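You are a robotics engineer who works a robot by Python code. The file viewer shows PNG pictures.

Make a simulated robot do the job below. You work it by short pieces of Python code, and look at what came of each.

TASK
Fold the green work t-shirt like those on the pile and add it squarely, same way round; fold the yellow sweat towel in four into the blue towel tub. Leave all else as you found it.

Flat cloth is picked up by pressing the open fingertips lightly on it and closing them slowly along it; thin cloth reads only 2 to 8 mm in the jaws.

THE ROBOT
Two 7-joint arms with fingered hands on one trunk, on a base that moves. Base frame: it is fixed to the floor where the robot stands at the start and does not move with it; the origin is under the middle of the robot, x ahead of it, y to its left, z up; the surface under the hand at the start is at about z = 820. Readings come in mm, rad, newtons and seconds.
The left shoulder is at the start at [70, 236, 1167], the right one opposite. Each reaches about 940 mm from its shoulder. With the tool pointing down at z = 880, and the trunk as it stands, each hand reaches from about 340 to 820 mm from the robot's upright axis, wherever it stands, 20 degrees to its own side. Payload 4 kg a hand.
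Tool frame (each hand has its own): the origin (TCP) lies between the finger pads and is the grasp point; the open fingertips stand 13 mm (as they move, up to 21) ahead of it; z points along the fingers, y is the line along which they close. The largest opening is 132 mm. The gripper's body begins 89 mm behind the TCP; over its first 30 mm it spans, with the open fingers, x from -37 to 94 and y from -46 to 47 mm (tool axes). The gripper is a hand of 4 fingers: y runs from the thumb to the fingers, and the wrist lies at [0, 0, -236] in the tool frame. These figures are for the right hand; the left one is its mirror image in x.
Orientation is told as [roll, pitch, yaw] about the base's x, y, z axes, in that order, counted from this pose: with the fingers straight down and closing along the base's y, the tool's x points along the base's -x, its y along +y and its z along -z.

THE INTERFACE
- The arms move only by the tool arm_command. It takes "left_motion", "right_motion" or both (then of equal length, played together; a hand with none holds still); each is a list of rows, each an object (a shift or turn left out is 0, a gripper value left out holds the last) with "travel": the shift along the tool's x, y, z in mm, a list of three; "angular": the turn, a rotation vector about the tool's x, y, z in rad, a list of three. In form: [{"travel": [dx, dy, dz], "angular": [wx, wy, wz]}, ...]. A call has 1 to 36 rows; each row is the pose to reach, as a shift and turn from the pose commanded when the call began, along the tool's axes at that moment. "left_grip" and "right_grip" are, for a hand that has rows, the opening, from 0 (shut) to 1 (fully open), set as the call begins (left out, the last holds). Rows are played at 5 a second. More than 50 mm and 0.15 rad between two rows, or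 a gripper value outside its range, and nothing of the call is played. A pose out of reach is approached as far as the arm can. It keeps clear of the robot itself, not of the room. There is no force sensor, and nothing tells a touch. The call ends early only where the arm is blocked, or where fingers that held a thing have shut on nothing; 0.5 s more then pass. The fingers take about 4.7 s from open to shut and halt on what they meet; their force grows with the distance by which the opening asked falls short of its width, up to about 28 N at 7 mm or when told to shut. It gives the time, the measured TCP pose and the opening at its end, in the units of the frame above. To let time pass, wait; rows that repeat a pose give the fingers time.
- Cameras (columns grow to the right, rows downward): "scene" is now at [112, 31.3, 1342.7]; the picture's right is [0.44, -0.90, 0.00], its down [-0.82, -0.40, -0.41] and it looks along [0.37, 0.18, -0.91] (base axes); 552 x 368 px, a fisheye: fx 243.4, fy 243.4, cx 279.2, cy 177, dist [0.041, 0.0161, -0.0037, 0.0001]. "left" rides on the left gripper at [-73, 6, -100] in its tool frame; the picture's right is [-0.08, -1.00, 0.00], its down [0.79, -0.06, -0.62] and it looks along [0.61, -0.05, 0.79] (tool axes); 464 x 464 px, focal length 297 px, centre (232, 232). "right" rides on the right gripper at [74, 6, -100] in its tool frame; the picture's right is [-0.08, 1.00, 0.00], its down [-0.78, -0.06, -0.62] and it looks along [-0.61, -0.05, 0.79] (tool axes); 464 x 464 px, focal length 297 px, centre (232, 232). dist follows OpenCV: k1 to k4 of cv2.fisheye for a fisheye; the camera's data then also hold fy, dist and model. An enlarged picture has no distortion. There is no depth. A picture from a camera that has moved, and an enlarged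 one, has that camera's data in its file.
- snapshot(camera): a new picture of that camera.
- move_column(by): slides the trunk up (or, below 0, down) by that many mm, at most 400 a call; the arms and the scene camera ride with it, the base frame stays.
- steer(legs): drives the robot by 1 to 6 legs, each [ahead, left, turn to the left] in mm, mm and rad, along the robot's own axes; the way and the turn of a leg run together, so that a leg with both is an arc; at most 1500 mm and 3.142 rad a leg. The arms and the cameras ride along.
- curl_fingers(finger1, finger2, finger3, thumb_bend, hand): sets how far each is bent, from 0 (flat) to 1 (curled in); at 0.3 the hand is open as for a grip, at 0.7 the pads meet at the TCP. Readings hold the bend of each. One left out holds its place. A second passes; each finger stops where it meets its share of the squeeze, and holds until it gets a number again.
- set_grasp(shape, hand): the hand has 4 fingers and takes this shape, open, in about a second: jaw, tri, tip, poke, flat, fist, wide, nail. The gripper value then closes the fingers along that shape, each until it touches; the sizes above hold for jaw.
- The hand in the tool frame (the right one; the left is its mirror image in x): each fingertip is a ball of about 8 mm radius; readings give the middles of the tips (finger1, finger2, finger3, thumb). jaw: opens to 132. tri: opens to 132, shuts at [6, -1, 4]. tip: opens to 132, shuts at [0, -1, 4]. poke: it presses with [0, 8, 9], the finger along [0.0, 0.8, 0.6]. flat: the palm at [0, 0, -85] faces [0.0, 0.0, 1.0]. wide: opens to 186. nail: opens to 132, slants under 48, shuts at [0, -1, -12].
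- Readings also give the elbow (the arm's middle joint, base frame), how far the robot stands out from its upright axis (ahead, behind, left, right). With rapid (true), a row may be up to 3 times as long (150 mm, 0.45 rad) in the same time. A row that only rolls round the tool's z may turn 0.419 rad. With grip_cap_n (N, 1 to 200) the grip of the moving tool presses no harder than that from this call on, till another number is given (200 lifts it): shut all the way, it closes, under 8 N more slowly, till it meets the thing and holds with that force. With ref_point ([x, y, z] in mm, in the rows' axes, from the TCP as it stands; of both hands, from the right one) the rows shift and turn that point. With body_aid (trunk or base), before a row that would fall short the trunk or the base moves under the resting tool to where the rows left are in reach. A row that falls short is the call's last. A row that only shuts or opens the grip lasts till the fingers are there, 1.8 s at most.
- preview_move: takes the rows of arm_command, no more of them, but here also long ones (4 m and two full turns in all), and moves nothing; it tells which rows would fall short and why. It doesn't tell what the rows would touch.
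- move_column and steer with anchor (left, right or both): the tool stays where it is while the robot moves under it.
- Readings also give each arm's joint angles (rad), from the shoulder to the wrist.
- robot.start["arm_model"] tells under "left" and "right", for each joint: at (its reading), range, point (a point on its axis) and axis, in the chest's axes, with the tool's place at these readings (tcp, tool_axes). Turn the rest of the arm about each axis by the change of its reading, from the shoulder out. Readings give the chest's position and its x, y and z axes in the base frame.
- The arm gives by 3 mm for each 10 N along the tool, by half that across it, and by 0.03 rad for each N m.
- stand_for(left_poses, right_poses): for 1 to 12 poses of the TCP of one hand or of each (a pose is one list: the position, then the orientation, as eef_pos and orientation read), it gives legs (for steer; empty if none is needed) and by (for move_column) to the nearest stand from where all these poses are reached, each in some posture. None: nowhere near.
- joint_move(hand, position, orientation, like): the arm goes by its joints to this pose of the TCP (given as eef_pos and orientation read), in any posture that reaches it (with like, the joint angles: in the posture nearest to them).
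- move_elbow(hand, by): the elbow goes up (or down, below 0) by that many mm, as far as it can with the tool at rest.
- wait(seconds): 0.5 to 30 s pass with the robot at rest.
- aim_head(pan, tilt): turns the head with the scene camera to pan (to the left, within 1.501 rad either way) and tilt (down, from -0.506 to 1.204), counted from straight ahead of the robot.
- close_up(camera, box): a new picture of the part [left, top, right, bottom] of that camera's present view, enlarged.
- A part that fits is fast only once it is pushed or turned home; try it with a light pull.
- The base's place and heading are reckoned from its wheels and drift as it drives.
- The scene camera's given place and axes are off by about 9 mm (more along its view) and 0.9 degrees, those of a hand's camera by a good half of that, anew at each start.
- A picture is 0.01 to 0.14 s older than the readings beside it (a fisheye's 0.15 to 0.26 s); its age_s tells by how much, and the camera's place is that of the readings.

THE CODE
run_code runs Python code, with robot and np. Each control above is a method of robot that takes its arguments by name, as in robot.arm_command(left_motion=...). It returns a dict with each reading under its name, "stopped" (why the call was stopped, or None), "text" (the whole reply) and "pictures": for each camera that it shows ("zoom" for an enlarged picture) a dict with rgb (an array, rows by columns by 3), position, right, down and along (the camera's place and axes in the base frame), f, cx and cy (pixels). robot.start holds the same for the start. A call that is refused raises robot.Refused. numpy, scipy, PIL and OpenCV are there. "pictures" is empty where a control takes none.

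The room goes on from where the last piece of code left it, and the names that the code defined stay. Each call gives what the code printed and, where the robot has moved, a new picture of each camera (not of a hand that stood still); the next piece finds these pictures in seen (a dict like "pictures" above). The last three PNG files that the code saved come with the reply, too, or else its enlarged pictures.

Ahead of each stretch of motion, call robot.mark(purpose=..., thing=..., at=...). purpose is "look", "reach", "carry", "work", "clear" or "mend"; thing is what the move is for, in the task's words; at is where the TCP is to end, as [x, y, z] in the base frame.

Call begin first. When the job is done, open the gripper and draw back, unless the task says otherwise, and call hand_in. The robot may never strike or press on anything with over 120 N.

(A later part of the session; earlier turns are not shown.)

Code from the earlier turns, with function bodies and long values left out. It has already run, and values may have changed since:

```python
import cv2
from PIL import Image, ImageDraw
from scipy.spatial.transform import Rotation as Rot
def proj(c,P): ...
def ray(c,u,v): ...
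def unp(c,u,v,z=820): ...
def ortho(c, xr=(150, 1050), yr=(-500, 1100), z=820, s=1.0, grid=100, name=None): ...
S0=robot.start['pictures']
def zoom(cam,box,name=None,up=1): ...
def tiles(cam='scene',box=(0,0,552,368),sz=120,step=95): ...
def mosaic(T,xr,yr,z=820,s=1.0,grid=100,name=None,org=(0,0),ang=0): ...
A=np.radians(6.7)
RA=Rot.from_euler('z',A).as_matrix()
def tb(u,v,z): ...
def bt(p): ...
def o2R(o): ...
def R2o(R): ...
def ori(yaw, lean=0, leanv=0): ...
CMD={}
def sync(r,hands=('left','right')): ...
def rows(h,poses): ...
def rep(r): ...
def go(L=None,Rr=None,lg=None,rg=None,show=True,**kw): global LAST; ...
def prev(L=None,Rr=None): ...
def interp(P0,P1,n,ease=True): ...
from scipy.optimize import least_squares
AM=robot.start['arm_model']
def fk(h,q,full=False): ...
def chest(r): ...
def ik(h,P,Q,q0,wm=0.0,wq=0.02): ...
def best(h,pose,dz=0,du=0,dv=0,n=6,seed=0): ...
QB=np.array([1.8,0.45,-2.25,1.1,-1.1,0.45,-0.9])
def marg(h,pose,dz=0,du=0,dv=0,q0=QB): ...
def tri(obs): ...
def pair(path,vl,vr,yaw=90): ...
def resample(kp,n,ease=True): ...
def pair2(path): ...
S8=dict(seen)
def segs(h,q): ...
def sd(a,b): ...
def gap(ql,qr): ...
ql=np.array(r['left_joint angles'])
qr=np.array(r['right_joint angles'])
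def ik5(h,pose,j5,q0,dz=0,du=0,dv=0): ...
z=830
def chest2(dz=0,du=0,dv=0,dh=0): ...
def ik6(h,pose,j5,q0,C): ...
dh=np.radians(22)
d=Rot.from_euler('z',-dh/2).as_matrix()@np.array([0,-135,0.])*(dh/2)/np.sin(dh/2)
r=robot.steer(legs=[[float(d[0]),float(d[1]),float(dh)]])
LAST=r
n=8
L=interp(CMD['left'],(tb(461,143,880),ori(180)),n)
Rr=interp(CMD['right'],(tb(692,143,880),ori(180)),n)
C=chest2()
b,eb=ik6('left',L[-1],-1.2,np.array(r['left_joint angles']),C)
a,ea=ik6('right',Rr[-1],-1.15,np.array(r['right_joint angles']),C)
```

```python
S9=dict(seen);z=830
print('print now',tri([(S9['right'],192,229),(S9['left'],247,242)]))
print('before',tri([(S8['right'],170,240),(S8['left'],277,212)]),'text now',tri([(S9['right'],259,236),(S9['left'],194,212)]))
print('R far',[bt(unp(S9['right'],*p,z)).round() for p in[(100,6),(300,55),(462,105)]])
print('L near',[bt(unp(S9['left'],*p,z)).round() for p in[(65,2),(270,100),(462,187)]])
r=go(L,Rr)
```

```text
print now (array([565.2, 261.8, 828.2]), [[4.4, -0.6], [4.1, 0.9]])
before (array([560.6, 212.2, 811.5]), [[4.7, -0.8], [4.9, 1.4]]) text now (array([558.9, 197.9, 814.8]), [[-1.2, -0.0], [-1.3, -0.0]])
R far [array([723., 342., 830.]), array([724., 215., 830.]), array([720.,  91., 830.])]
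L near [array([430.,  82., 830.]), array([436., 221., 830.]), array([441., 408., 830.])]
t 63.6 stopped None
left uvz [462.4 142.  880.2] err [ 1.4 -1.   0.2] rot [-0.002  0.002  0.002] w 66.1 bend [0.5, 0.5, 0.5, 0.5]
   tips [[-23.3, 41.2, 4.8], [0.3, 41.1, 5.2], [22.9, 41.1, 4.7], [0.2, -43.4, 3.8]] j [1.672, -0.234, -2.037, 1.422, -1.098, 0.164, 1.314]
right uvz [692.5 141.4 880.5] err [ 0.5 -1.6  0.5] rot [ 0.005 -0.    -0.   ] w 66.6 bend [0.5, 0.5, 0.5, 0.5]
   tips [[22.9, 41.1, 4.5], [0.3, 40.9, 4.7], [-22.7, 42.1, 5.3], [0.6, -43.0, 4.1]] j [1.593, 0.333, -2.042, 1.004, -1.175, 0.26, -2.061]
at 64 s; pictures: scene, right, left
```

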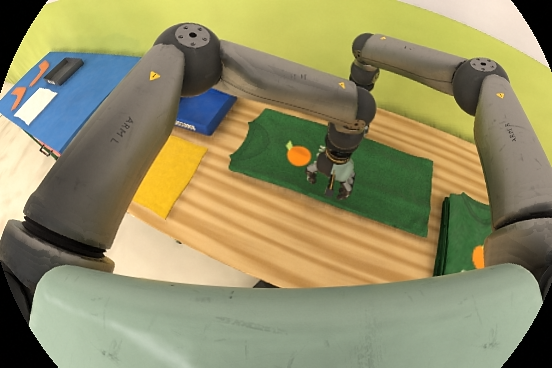

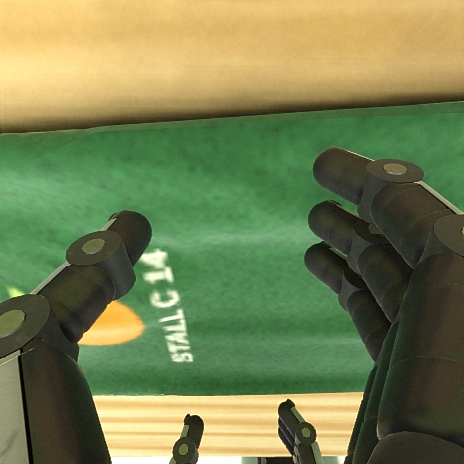

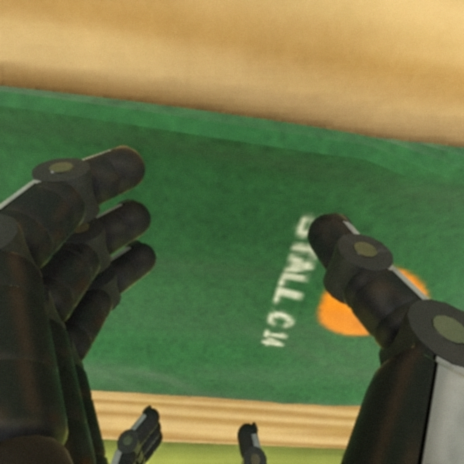

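```python
S10=dict(seen)
for z in (826,834):
  print('R far',[bt(unp(S10['right'],*p,z)).round() for p in[(2,134),(230,119),(462,101)]],'text',bt(unp(S10['right'],154,256,z)).round(),bt(unp(S10['right'],182,358,z)).round())
  print('L near',[bt(unp(S10['left'],*p,z)).round() for p in[(2,88),(230,114),(462,146)]],'text',bt(unp(S10['left'],305,219,z)).round(),bt(unp(S10['left'],273,343,z)).round())
print(tri([(S9['right'],274,183),(S10['right'],154,254)]),tri([(S9['left'],212,156),(S10['left'],308,218)]))
```

```text
R far [array([719., 261., 826.]), array([718., 141., 826.]), array([718.,  27., 826.])] text [627. 202. 826.] [490. 208. 826.]
L near [array([431.,  29., 826.]), array([434., 138., 826.]), array([441., 264., 826.])] text [495. 191. 826.] [636. 194. 826.]
R far [array([722., 255., 834.]), array([721., 141., 834.]), array([720.,  33., 834.])] text [635. 199. 834.] [504. 204. 834.]
L near [array([429.,  35., 834.]), array([432., 138., 834.]), array([438., 257., 834.])] text [489. 188. 834.] [623. 191. 834.]
(array([627.4, 202.5, 824.3]), [[-0.1, -0.4], [0.3, 0.4]]) (array([496.2, 195.4, 820.4]), [[-1.6, 1.0], [1.8, -1.5]])
at 64 s; pictures: none, as the robot has not moved
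```

```python
HL=(462,126);HR=(692,134)
robot.mark(purpose='reach',thing='green work t-shirt',at=tb(*HL,833).tolist())
L=interp(CMD['left'],(tb(*HL,842),ori(180)),4)+[(tb(*HL,837),ori(180)),(tb(*HL,833),ori(180))]
Rr=interp(CMD['right'],(tb(*HR,842),ori(180)),4)+[(tb(*HR,837),ori(180)),(tb(*HR,833),ori(180))]
r=go(L,Rr)
```

```text
t 65.3 stopped None
left uvz [462.9 124.5 837.2] err [ 0.9 -1.5  4.2] rot [-0.012 -0.     0.002] w 65.6 bend [0.5, 0.5, 0.51, 0.5]
   tips [[-23.3, 41.2, 4.8], [0.3, 40.2, 5.2], [23.0, 40.7, 5.4], [0.2, -43.4, 3.8]] j [1.55, -0.29, -2.063, 1.293, -1.082, 0.108, 1.255]
right uvz [692.7 132.9 835.4] err [ 0.7 -1.1  2.4] rot [ 0.002 -0.002 -0.   ] w 66.5 bend [0.5, 0.5, 0.5, 0.5]
   tips [[22.9, 41.1, 4.5], [0.3, 40.9, 4.7], [-22.9, 41.8, 4.7], [0.6, -43.0, 4.1]] j [1.508, 0.311, -2.072, 0.923, -1.105, 0.251, -2.089]
at 65 s; pictures: scene, right, left
```

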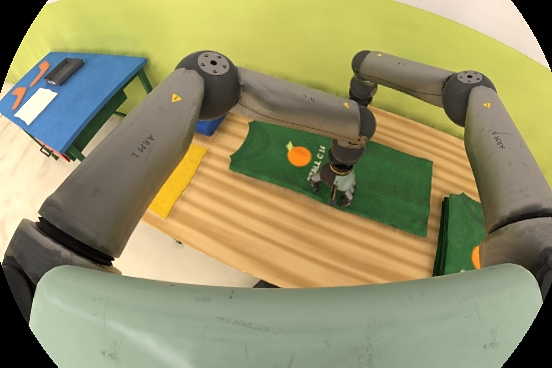

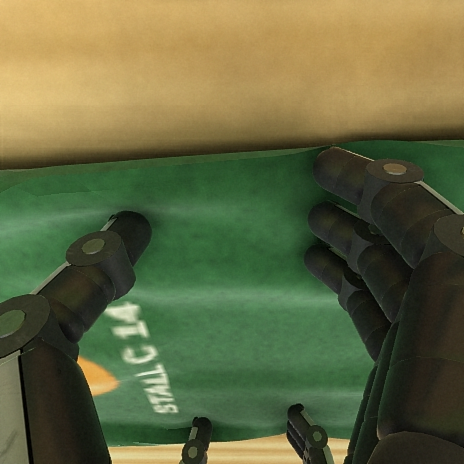

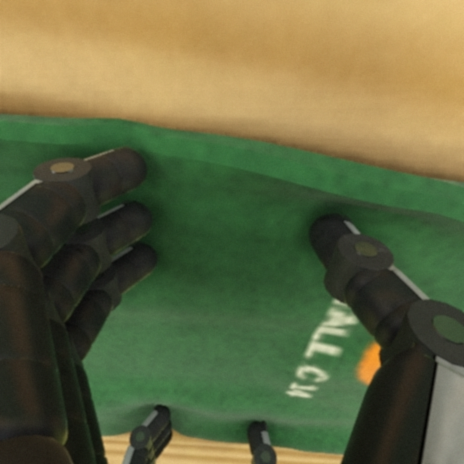

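```python
robot.mark(purpose='work',thing='green work t-shirt',at=tb(*HL,833).tolist())
r=go([(tb(*HL,833),ori(180))]*13,[(tb(*HR,832),ori(180))]*13,lg=0,rg=0)
zoom('scene',[210,100,450,260],'z3.png',2);
```

```text
t 68.4 stopped None
left uvz [463.2 123.3 837.9] err [ 1.2 -2.7  4.9] rot [-0.007 -0.002  0.002] w 21.1 bend [0.67, 0.66, 0.67, 0.61]
   tips [[-22.4, 12.9, 5.7], [-0.1, 14.9, 5.1], [22.7, 13.3, 4.1], [-0.3, -24.9, 3.4]] j [1.55, -0.295, -2.065, 1.288, -1.087, 0.11, 1.257]
right uvz [692.8 132.1 836.1] err [ 0.8 -1.9  4.1] rot [ 0.005 -0.002 -0.001] w 2.9 bend [0.67, 0.67, 0.68, 0.69]
   tips [[23.0, 12.8, 5.9], [-0.3, 13.0, 5.8], [-23.3, 12.0, 6.4], [-0.4, -12.5, 5.6]] j [1.51, 0.311, -2.07, 0.923, -1.103, 0.251, -2.091]
at 68 s; pictures: scene, right, left, z3.png
```

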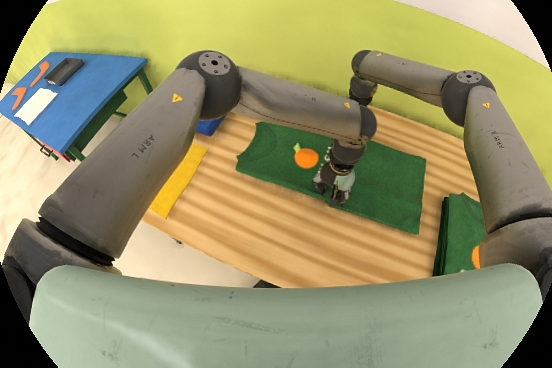

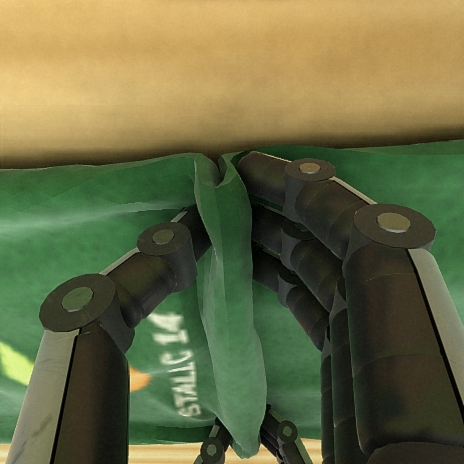

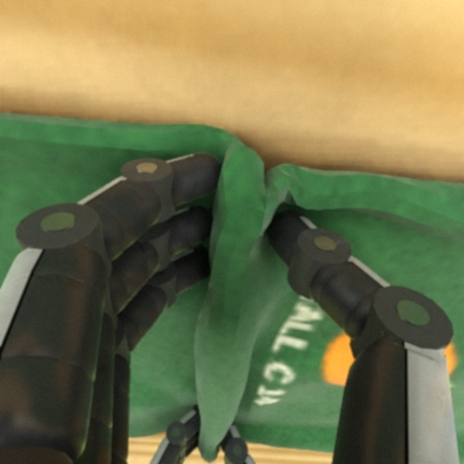

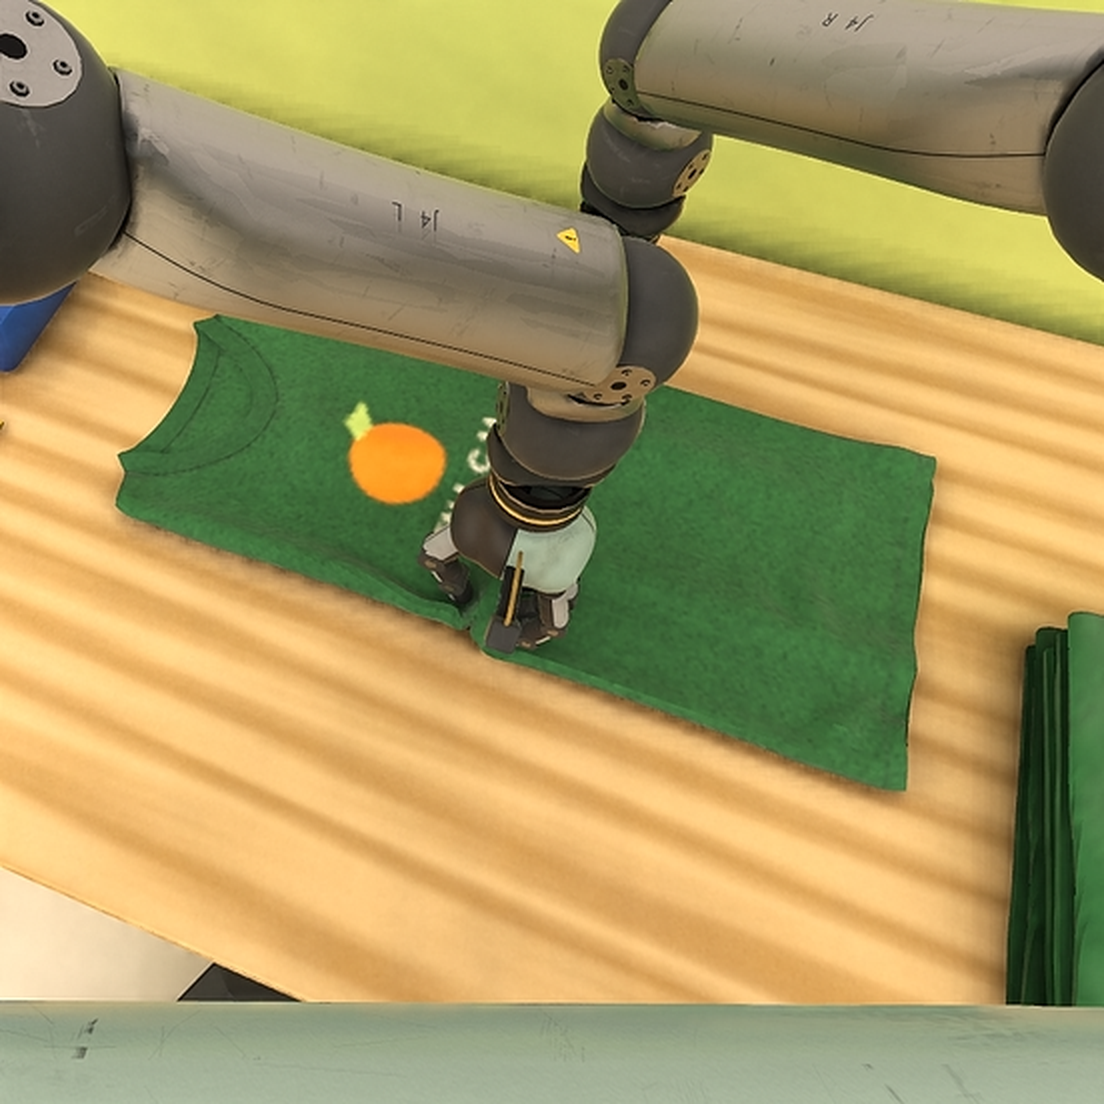

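```python
r=go([(tb(*HL,z),ori(180)) for z in(835,836,837,837)],[(tb(*HR,z),ori(180)) for z in(833,834,835,835)])
```

```text
t 71.1 stopped None
left uvz [463.3 125.1 838.3] err [ 1.3 -0.9  1.3] rot [0.003 0.002 0.002] w 6.8 bend [0.74, 0.72, 0.74, 0.63]
   tips [[-23.1, -2.4, 3.7], [-0.2, 3.1, 4.7], [22.5, -3.0, 3.2], [-0.1, -19.5, 1.9]] j [1.553, -0.298, -2.063, 1.29, -1.098, 0.11, 1.26]
right uvz [692.4 133.3 836.3] err [ 0.4 -0.7  1.3] rot [0.005 0.    0.002] w 0.5 bend [0.75, 0.68, 0.72, 0.68]
   tips [[22.6, -4.5, 1.2], [-0.3, 12.2, 5.0], [-22.8, 2.5, 4.8], [0.3, -11.9, 2.7]] j [1.511, 0.316, -2.068, 0.934, -1.105, 0.25, -2.089]
at 71 s; pictures: scene, left
```

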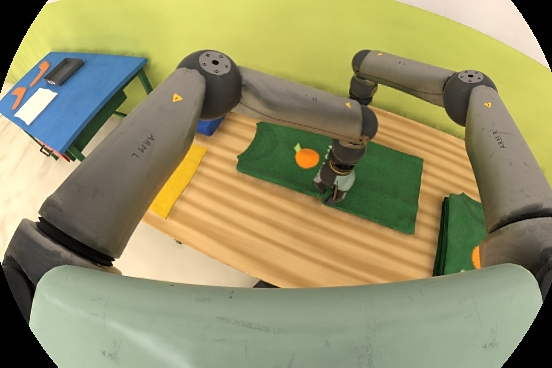

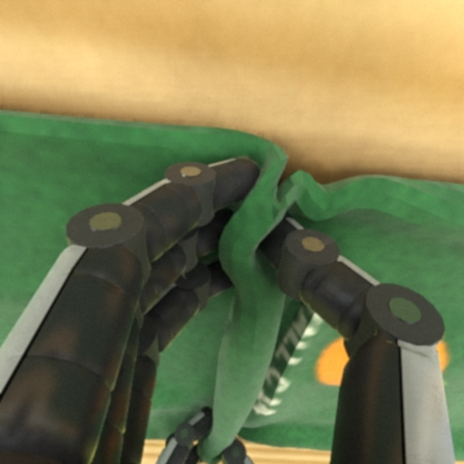

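```python
robot.mark(purpose='carry',thing='green work t-shirt',at=tb(460,126,990).tolist())
zs=[842,852,867,885,905,925,945,963,978,990]
L=[(tb(HL[0]-min(2,i),HL[1],z),ori(180)) for i,z in enumerate(zs)];Rr=[(tb(HR[0]+min(1,i),HR[1],z),ori(180)) for i,z in enumerate(zs)]
pv=prev(L,Rr)
if 'every row' in pv['text']:
    r=go(L,Rr);zoom('scene',[210,80,450,260],'z3.png',2);
```

```text
every row is in reach
left fingertips at the last pose, as now bent (base frame): [[420.0, 178.0, 986.0], [443.0, 175.0, 985.0], [465.0, 184.0, 987.0], [441.0, 197.0, 988.0]]
right fingertips at the last pose, as now bent (base frame): [[695.0, 219.0, 989.0], [674.0, 201.0, 985.0], [650.0, 207.0, 985.0], [671.0, 224.0, 987.0]]
t 73.6 stopped None
left uvz [461.  125.5 989.9] err [ 1.  -0.5 -0.1] rot [ 0.005  0.001 -0.002] w 5.3 bend [0.74, 0.71, 0.76, 0.63]
   tips [[-22.8, -3.4, 4.3], [0.1, 4.7, 5.0], [22.5, -7.1, 1.2], [0.5, -16.7, 1.9]] j [1.848, -0.22, -1.857, 1.485, -1.251, 0.295, 1.351]
right uvz [693.1 132.6 990.8] err [ 0.1 -1.4  0.8] rot [ 0.003  0.001 -0.   ] w 0.2 bend [0.77, 0.67, 0.72, 0.69]
   tips [[22.9, -8.3, -0.2], [-0.5, 13.0, 5.8], [-22.8, 2.5, 4.8], [0.2, -10.7, 2.6]] j [1.815, 0.384, -2.068, 1.14, -1.29, 0.37, -2.028]
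at 74 s; pictures: scene, right, left, z3.png
```

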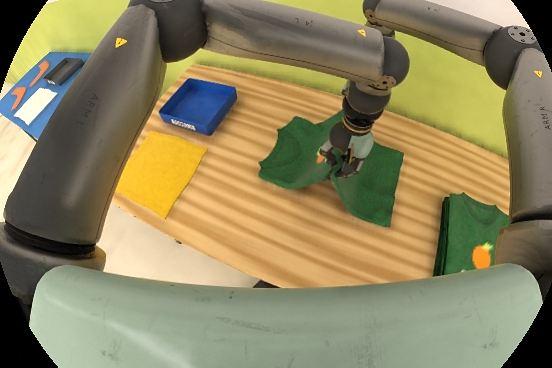

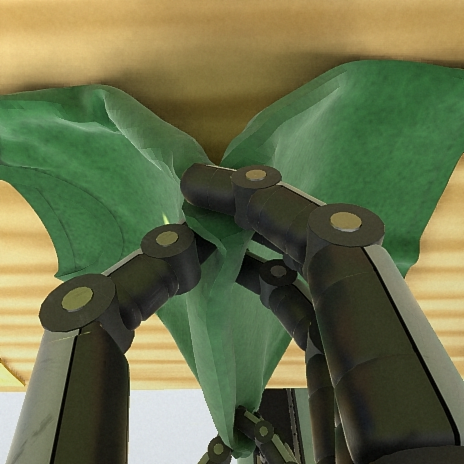

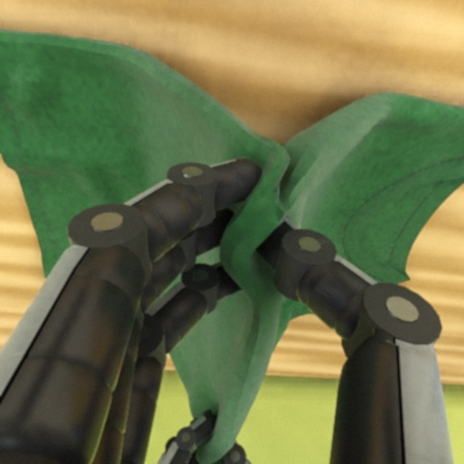

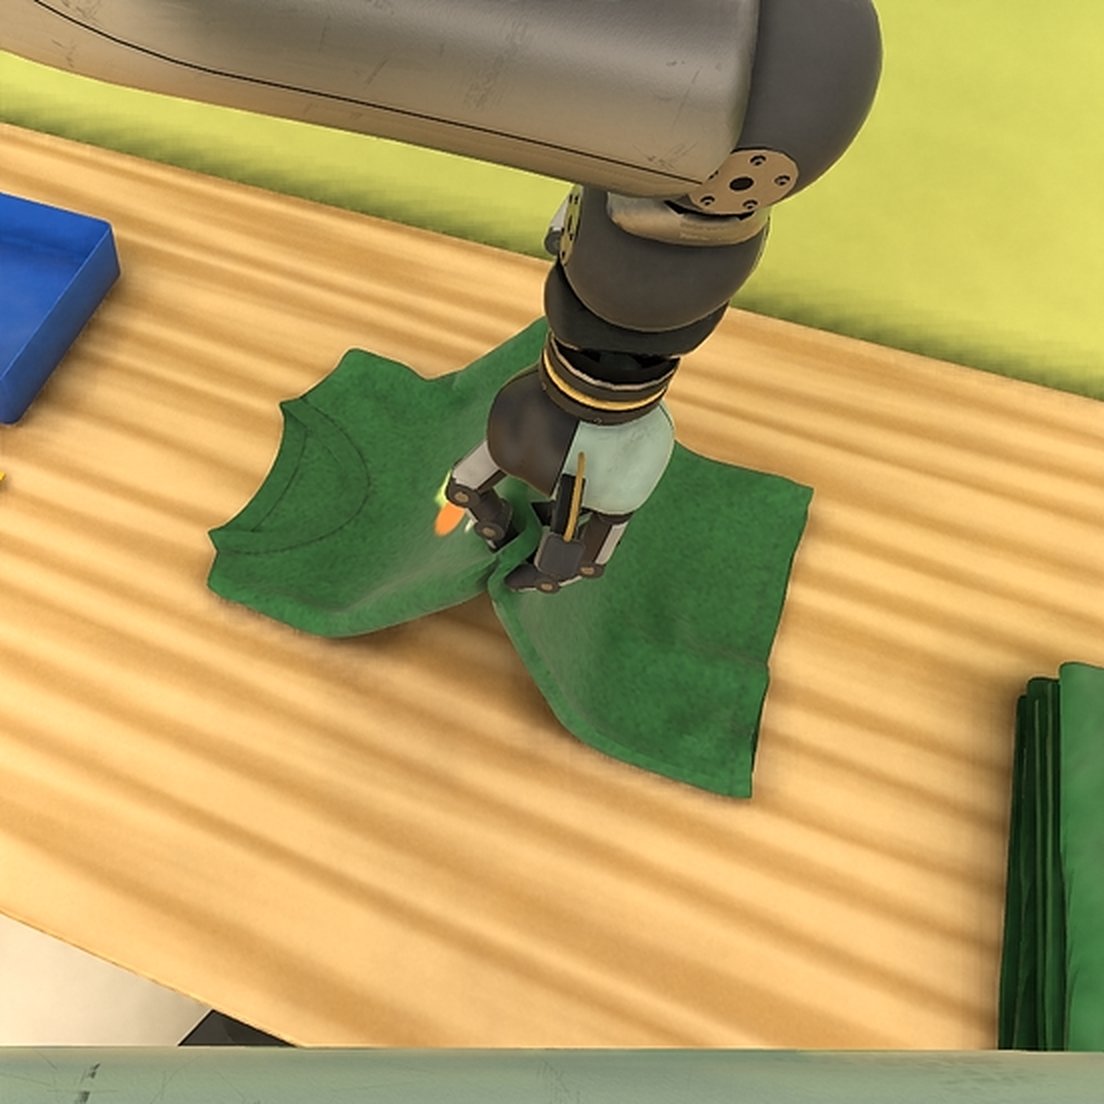

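```python
robot.mark(purpose='carry',thing='green work t-shirt',at=tb(460,126,1150).tolist())
r=robot.move_column(by=160);LAST=r
for h in CMD: CMD[h]=(CMD[h][0]+np.array([0,0,160.]),CMD[h][1])
rep(r);print(r['trunk travel left (down, up)'],r['chest position'])
zoom('scene',[210,80,450,260],'z3.png',2)
# reach for the laying, robot square to the table
hd=np.degrees(r['robot x, y, heading'][2]-A);bu,bv,_=bt([*r['robot x, y, heading'][:2],0])
for ub in(-60,-110):
    C=chest2(0,ub-bu,-385-bv,-hd)
    for u,z,lean in[(630,1205,-15),(630,1205,-25),(460,1040,-25),(290,895,-30),(290,895,-45),(260,950,-30)]:
        cp,cR=C;pose=(tb(u,-385+116,z),ori(90,lean))
        q,e,m=ik('left',cR.T@(pose[0]-cp),cR.T@pose[1],QB,wm=3,wq=0.002);print(ub,u,z,lean,round(e,1),round(m,2),q.round(2))
```

```text
t 76.2 stopped None
left uvz [ 461.7  125.8 1149.1] err [ 1.7 -0.2 -0.9] rot [ 0.005  0.001 -0.   ] w 5.3 bend [0.74, 0.71, 0.76, 0.63]
   tips [[-22.8, -3.4, 4.3], [0.1, 4.7, 5.0], [22.5, -7.1, 1.2], [0.5, -16.7, 1.9]] j [1.848, -0.22, -1.859, 1.487, -1.25, 0.295, 1.353]
right uvz [ 693.6  132.4 1149. ] err [ 0.6 -1.6 -1. ] rot [ 0.003  0.001 -0.   ] w 0.2 bend [0.77, 0.67, 0.72, 0.69]
   tips [[22.9, -8.3, -0.2], [-0.5, 13.0, 5.8], [-22.8, 2.5, 4.8], [0.2, -10.7, 2.6]] j [1.815, 0.387, -2.068, 1.145, -1.288, 0.368, -2.026]
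[-936.0, 4.0] [-4.9, 106.0, 1456.3]
-60 630 1205 -15 0.0 0.4 [ 1.98  0.25 -2.16  1.32 -1.06  0.27 -0.48]
-60 630 1205 -25 0.0 0.45 [ 1.98  0.35 -2.11  1.52 -1.02 -0.   -0.39]
-60 460 1040 -25 0.0 0.44 [ 1.66  0.46 -2.12  2.   -1.02 -0.57 -0.1 ]
-60 290 895 -30 0.0 0.44 [ 1.    0.58 -2.1   2.07 -0.6  -1.3  -0.54]
-60 290 895 -45 0.2 0.28 [ 1.    0.31 -2.28  1.96 -1.12 -1.61  0.22]
-60 260 950 -30 0.1 0.26 [ 0.49  0.72 -1.44  2.26 -1.06 -1.51 -0.61]
-110 630 1205 -15 0.0 0.38 [ 1.9   0.13 -2.17  0.99 -1.08  0.37 -0.64]
-110 630 1205 -25 0.0 0.46 [ 1.91  0.26 -2.1   1.26 -1.01  0.07 -0.52]
-110 460 1040 -25 0.0 0.48 [ 1.64  0.46 -2.08  1.84 -0.98 -0.49 -0.25]
-110 290 895 -30 0.0 0.49 [ 1.08  0.56 -2.07  1.99 -0.66 -1.17 -0.51]
-110 290 895 -45 1.4 0.12 [ 1.2   0.19 -2.44  1.92 -0.99 -1.42  0.27]
-110 260 950 -30 0.6 0.24 [ 1.35  0.28 -2.29  2.17 -1.23 -1.1   0.4 ]
at 76 s; pictures: scene, right, left, z3.png
```

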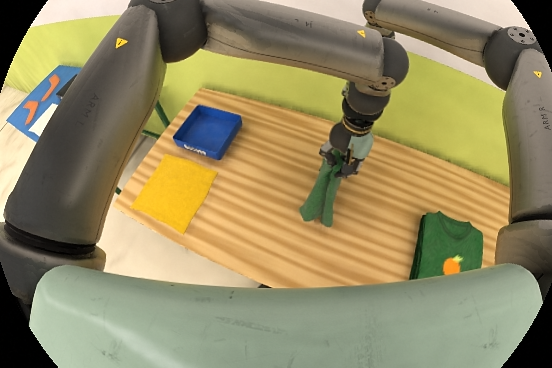

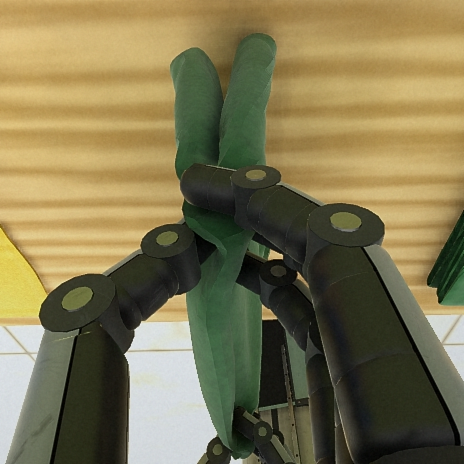

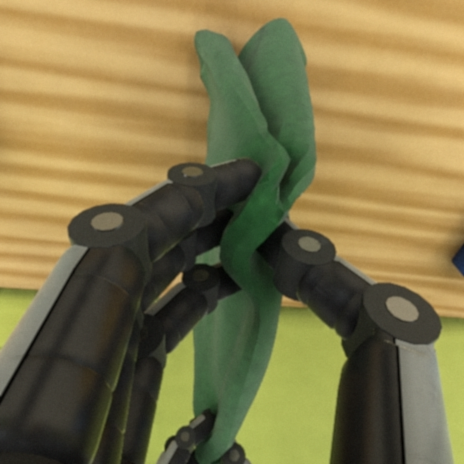

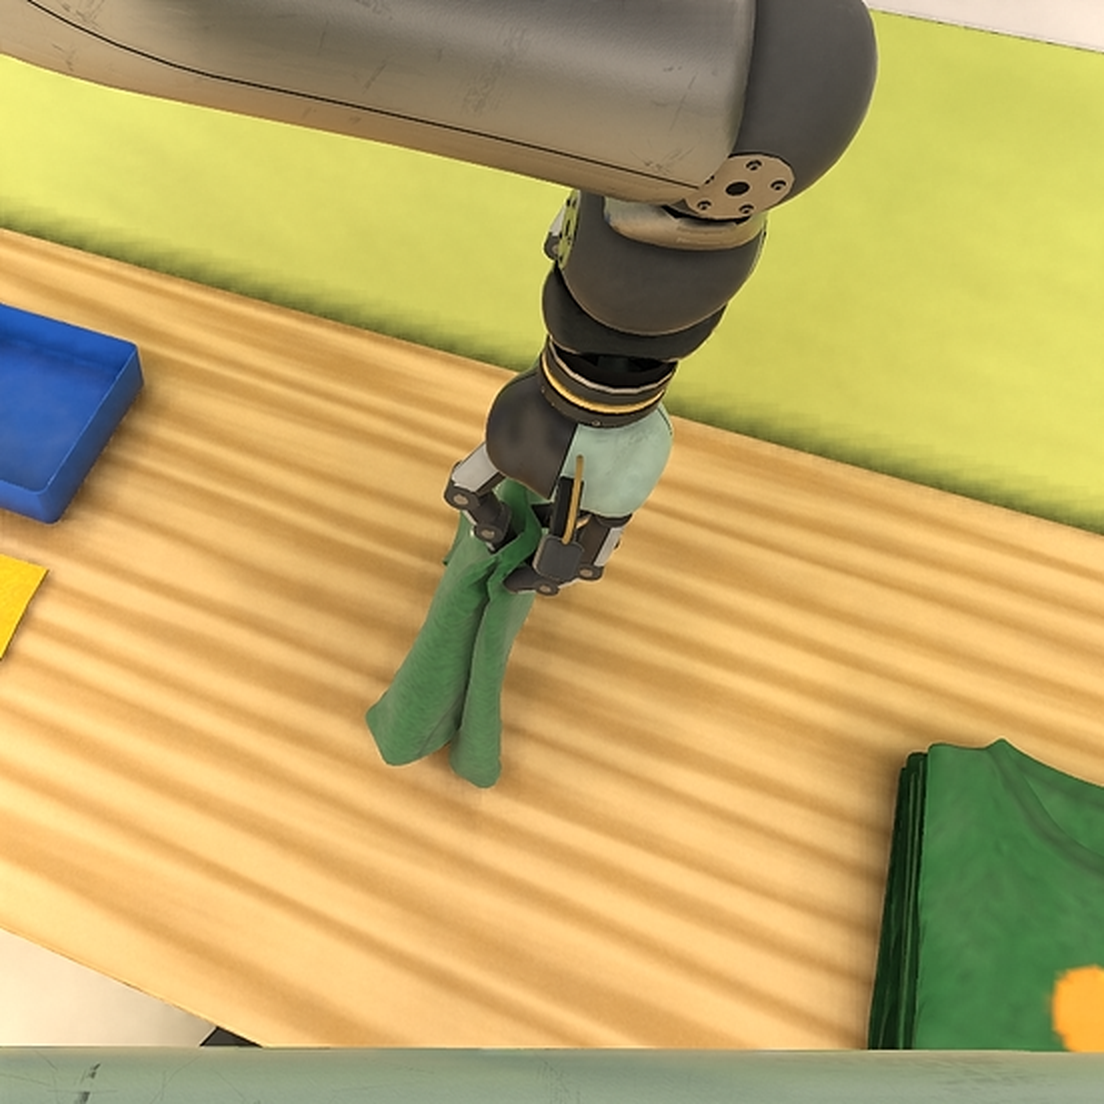

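```python
pl,pr=bt(CMD['left'][0]),bt(CMD['right'][0]);c0=(pl+pr)/2;half=np.linalg.norm((pr-pl)[:2])/2;a0=np.degrees(np.arctan2(*(pr-pl)[1::-1]))
hr=np.radians(hd);c1=np.array([bu+640*np.cos(hr),bv+640*np.sin(hr),1212])
n=20;L=[];Rr=[]
for i in range(1,n+1):
    t=i/n;s=3*t*t-2*t**3;sz=min(1,t*2.2);sz=3*sz*sz-2*sz**3
    c=c0+(c1-c0)*s;c[2]=c0[2]+(c1[2]-c0[2])*(0.5*sz+0.5*s)
    th=(hd-90)*s;ang=np.radians(a0*(1-s)+th);e=np.array([np.cos(ang),np.sin(ang),0])
    R=RA@Rot.from_euler('z',th+90,degrees=True).as_matrix()@RA.T@ori(90,-15*s)
    L.append((tb(*(c-e*half)),R));Rr.append((tb(*(c+e*half)),R))
robot.mark(purpose='carry',thing='green work t-shirt',at=L[-1][0].tolist())
pv=prev(L,Rr);print(half,a0)
if 'every row' in pv['text']:
    r=go(L,Rr);zoom('scene',[190,70,370,250],'z3.png',2);
```

```text
every row is in reach
left fingertips at the last pose, as now bent (base frame): [[498.0, 526.0, 1209.0], [503.0, 502.0, 1207.0], [522.0, 486.0, 1212.0], [520.0, 511.0, 1215.0]]
right fingertips at the last pose, as now bent (base frame): [[629.0, 278.0, 1215.0], [602.0, 290.0, 1203.0], [600.0, 315.0, 1206.0], [622.0, 301.0, 1212.0]]
116.56864930160248 1.9664645682957524
t 80.7 stopped None
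left uvz [ 560.3  441.8 1212.1] err [0.5 0.1 0.1] rot [-0.003  0.003 -0.003] w 5.3 bend [0.75, 0.71, 0.76, 0.64]
   tips [[-23.7, -4.5, 4.1], [0.1, 4.7, 5.0], [22.5, -7.1, 1.2], [-0.1, -17.8, 1.3]] j [2.096, 0.309, -2.215, 1.585, -1.004, 0.243, -0.309]
right uvz [ 641.7  224.9 1213. ] err [-0.4  1.3  1. ] rot [ 0.003 -0.001  0.   ] w 0.2 bend [0.78, 0.67, 0.72, 0.69]
   tips [[22.8, -9.8, -0.7], [-0.5, 13.0, 5.8], [-22.8, 2.5, 4.8], [0.2, -10.0, 2.6]] j [1.941, 0.384, -1.953, 1.546, -1.227, 0.105, -0.408]
at 81 s; pictures: scene, right, left, z3.png
```

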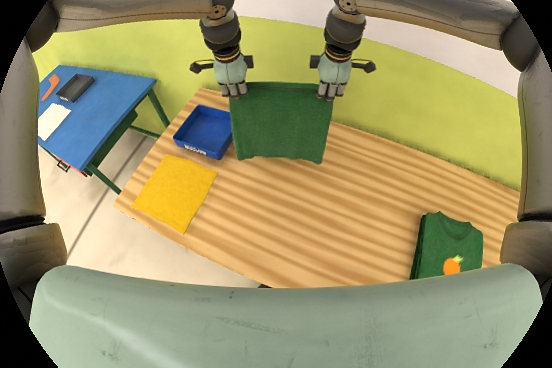

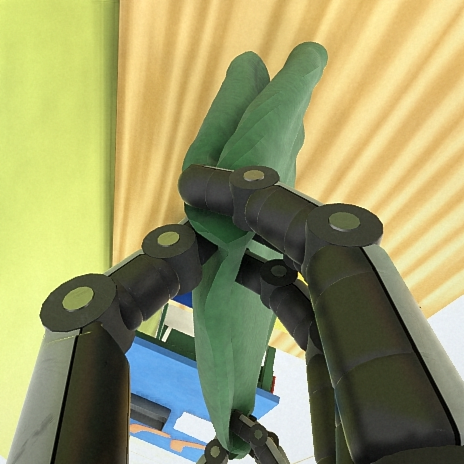

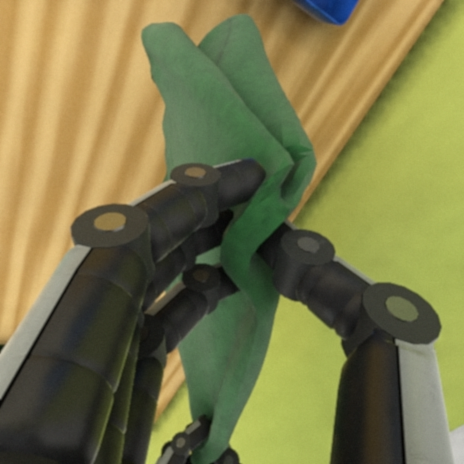

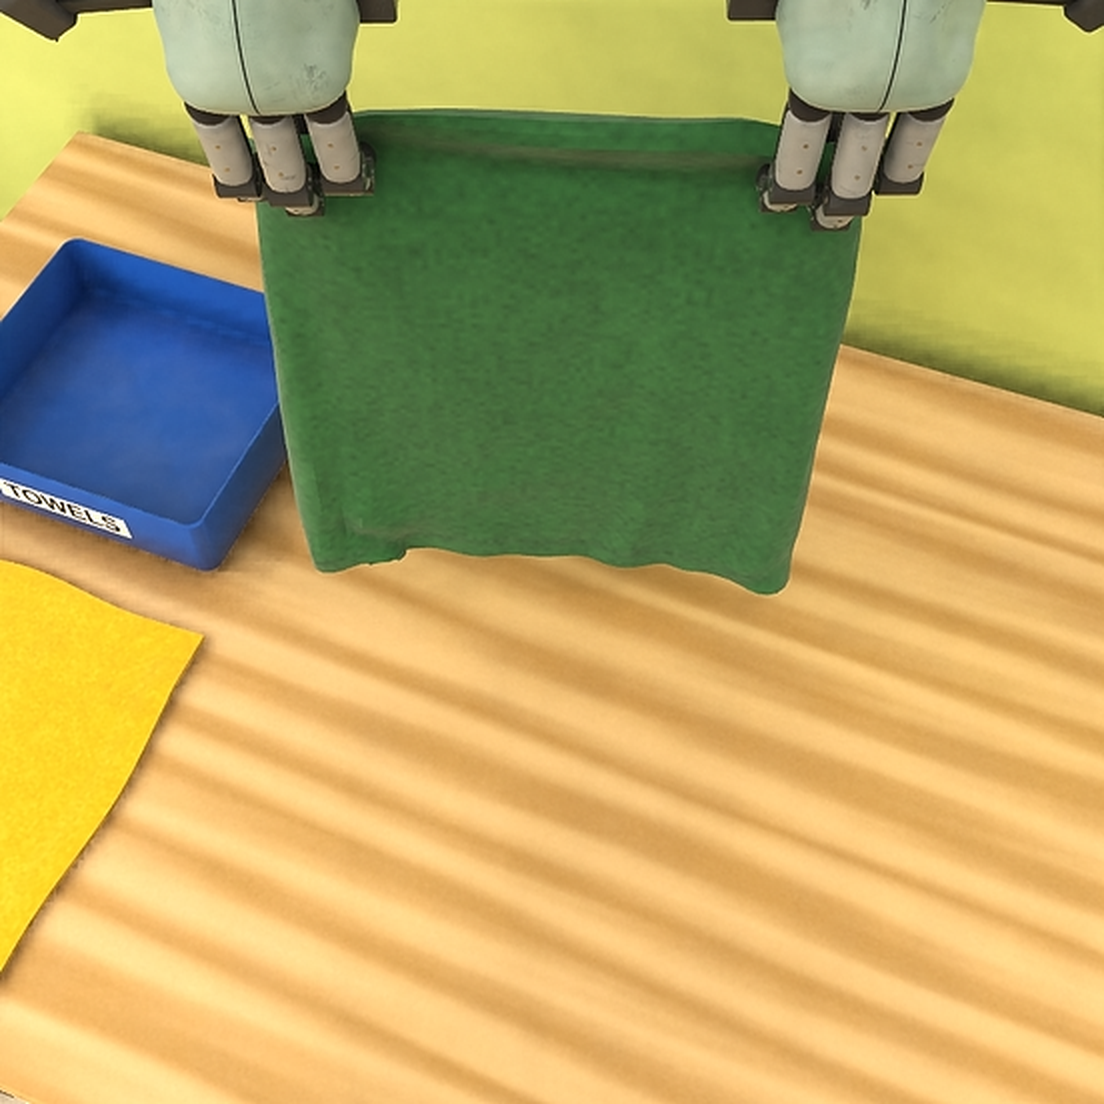

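```python
robot.mark(purpose='look',thing='pile',at=CMD['left'][0].tolist())
r=robot.aim_head(pan=-1.3,tilt=0.95);LAST=r
Image.fromarray(robot.snapshot(camera='scene')['pictures']['scene']['rgb']).resize((1380,920),Image.LANCZOS).save('sc.png')
```

```text
at 83 s; pictures: scene, sc.png
```

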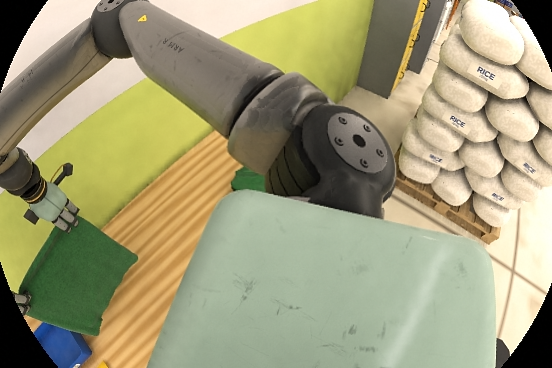

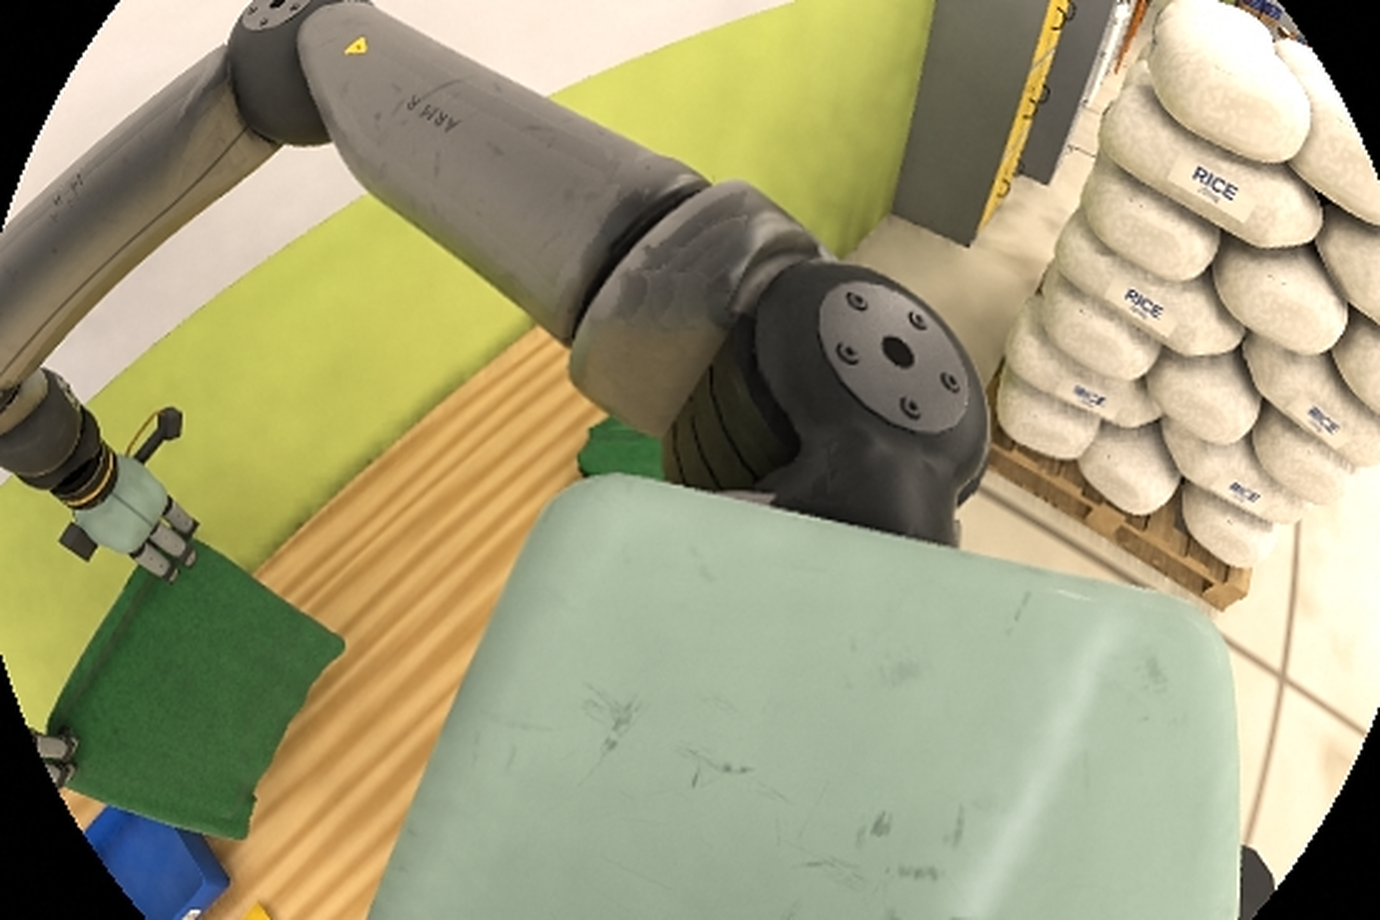

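```python
c=seen['scene']
print([bt(unp(c,u/2.5,v/2.5,0)).round() for u,v in[(1222,608),(990,470),(1100,540)]])
print([bt(unp(c,u/2.5,v/2.5,820)).round() for u,v in[(535,328),(260,570)]])
print(bt(unp(S0['scene'],541,126,820)),bt(unp(S0['scene'],528,324,820)))
```

```text
[array([-1102., -1405.,     0.]), array([  -91., -1397.,     0.]), array([ -553., -1375.,     0.])]
[array([ 876., -451.,  820.]), array([886., 234., 820.])]
[ 929.73545734 -870.28222332  820.        ] [ 147.30683927 -695.1937422   820.        ]
at 83 s; pictures: none, as the robot has not moved
```

```python
def drive(u,v,hdeg=0):
    global LAST
    x,y,h=LAST['robot x, y, heading'];dh=A+np.radians(hdeg)-h
    d=Rot.from_euler('z',-(h+dh/2)).as_matrix()@(tb(u,v,0)-np.array([x,y,0]))
    if abs(dh)>1e-3: d*= (dh/2)/np.sin(dh/2)
    r=robot.steer(legs=[[float(d[0]),float(d[1]),float(dh)]])
    x2,y2,h2=r['robot x, y, heading'];Rz=Rot.from_euler('z',h2-h).as_matrix()
    for k in CMD: CMD[k]=(Rz@(CMD[k][0]-[x,y,0])+[x2,y2,0],Rz@CMD[k][1])
    LAST=r;print('base',bt([x2,y2,0]).round(1),np.degrees(h2-A).round(2),r['stopped']);rep(r);return r
robot.mark(purpose='carry',thing='green work t-shirt',at=tb(550,-256,1212).tolist())
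r=robot.aim_head(pan=0.0,tilt=1.1);LAST=r
r=drive(-90,-372)
T4=tiles(box=(190,120,370,290))
mosaic(T4,(180,700),(-620,-150),z=868,s=2,grid=50,ang=A,name='m2.png');
```

```text
base [ -92.1 -375.4    0. ] 1.15 None
t 87.7 stopped None
left uvz [ 551.  -249.8 1210.7] err [ 5.6 -3.8 -1.3] rot [ 0.    -0.    -0.015] w 4.2 bend [0.75, 0.71, 0.76, 0.64]
   tips [[-23.7, -4.5, 4.1], [0.0, 5.0, 5.5], [22.5, -7.1, 1.2], [-0.4, -16.1, 1.1]] j [2.096, 0.309, -2.215, 1.587, -1.002, 0.237, -0.312]
right uvz [ 553.4 -481.5 1212.6] err [ 3.3 -2.3  0.6] rot [ 0.    -0.    -0.006] w 0.2 bend [0.78, 0.67, 0.72, 0.69]
   tips [[22.8, -9.8, -0.7], [-0.5, 13.0, 5.8], [-22.8, 2.5, 4.8], [0.2, -10.0, 2.6]] j [1.941, 0.382, -1.953, 1.545, -1.227, 0.105, -0.41]
at 88 s; pictures: scene, right, left, m2.png
```

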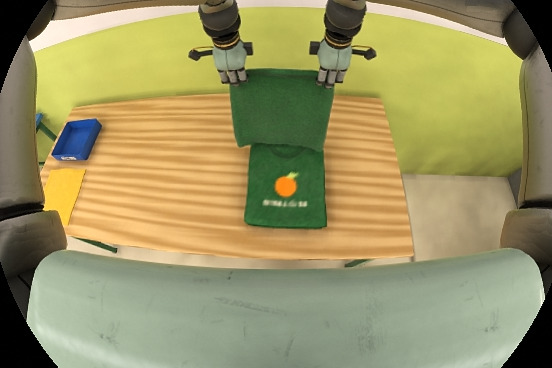

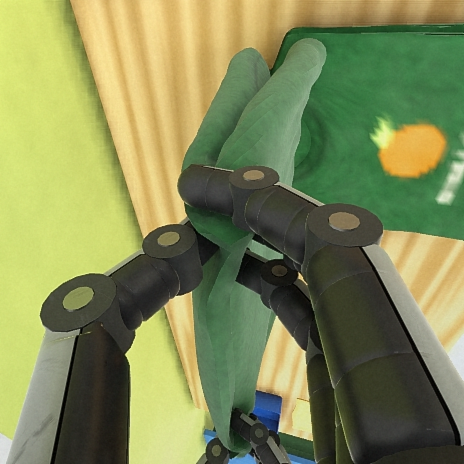

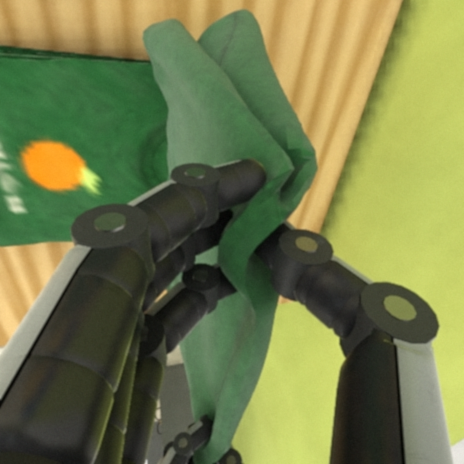

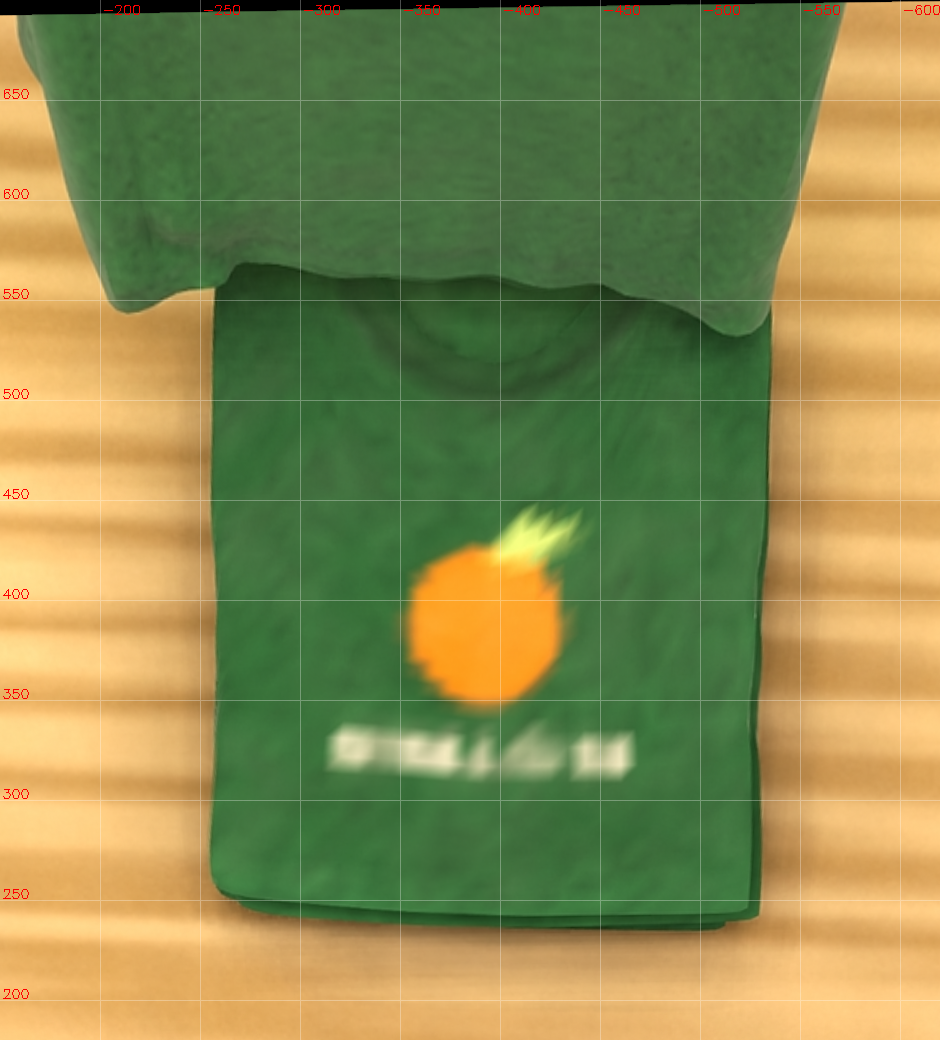

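```python
S11=dict(seen)
def blob(c,box=None):
    im=c['rgb'].astype(int);m=(im[...,0]>170)&(im[...,0]-im[...,1]>45)&(im[...,2]<90)&(im[...,0]-im[...,2]>130)
    if box: mm=np.zeros_like(m);mm[box[1]:box[3],box[0]:box[2]]=1;m&=mm
    n,lab,st,ce=cv2.connectedComponentsWithStats(m.astype(np.uint8));i=1+st[1:,4].argmax();return ce[i]+0.5
br=blob(S11['right'],(370,110,455,190));bl=blob(S11['left'],(10,130,100,200));print(br,bl)
print(tri([(S11['right'],*br),(S11['left'],*bl)]))
for z in(862,868):
    print(z,'R',bt(unp(S11['right'],*br,z)).round(),[bt(unp(S11['right'],*p,z)).round() for p in[(295,36),(462,34),(390,230),(462,240)]])
    print(z,'L',bt(unp(S11['left'],*bl,z)).round(),[bt(unp(S11['left'],*p,z)).round() for p in[(2,55),(148,62),(2,246),(70,241)]])
zs=zoom('scene',[200,30,370,200],'z1.png',2)
im=Image.open('z1.png');d=ImageDraw.Draw(im)
for h in('left','right'):
    P=np.array(LAST[h+'_eef_pos']);R=o2R(LAST[h+'_orientation'])
    for t in LAST[h+'_fingertips'][:3]:
        u,v=proj(zs,P+R@np.array(t))*2;d.ellipse([u-4,v-4,u+4,v+4],fill='red')
im.save('z1.png')
zoom('right',[240,0,464,250],'z2.png',2);
```

```text
[413.66688172 151.29268817] [ 53.34715374 165.66450022]
(array([ 394.3, -378.7,  881.1]), [[1.1, 0.2], [1.0, -0.1]])
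862 R [ 390. -371.  862.] [array([ 563., -514.,  862.]), array([ 381., -508.,  862.]), array([ 387., -231.,  862.]), array([ 279., -225.,  862.])]
862 L [ 387. -388.  862.] [array([ 371., -250.,  862.]), array([ 532., -251.,  862.]), array([ 276., -524.,  862.]), array([ 376., -527.,  862.])]
868 R [ 392. -373.  868.] [array([ 563., -514.,  868.]), array([ 382., -509.,  868.]), array([ 388., -235.,  868.]), array([ 282., -230.,  868.])]
868 L [ 389. -385.  868.] [array([ 373., -249.,  868.]), array([ 532., -250.,  868.]), array([ 280., -519.,  868.]), array([ 378., -523.,  868.])]
at 89 s; pictures: z1.png, z2.png
```

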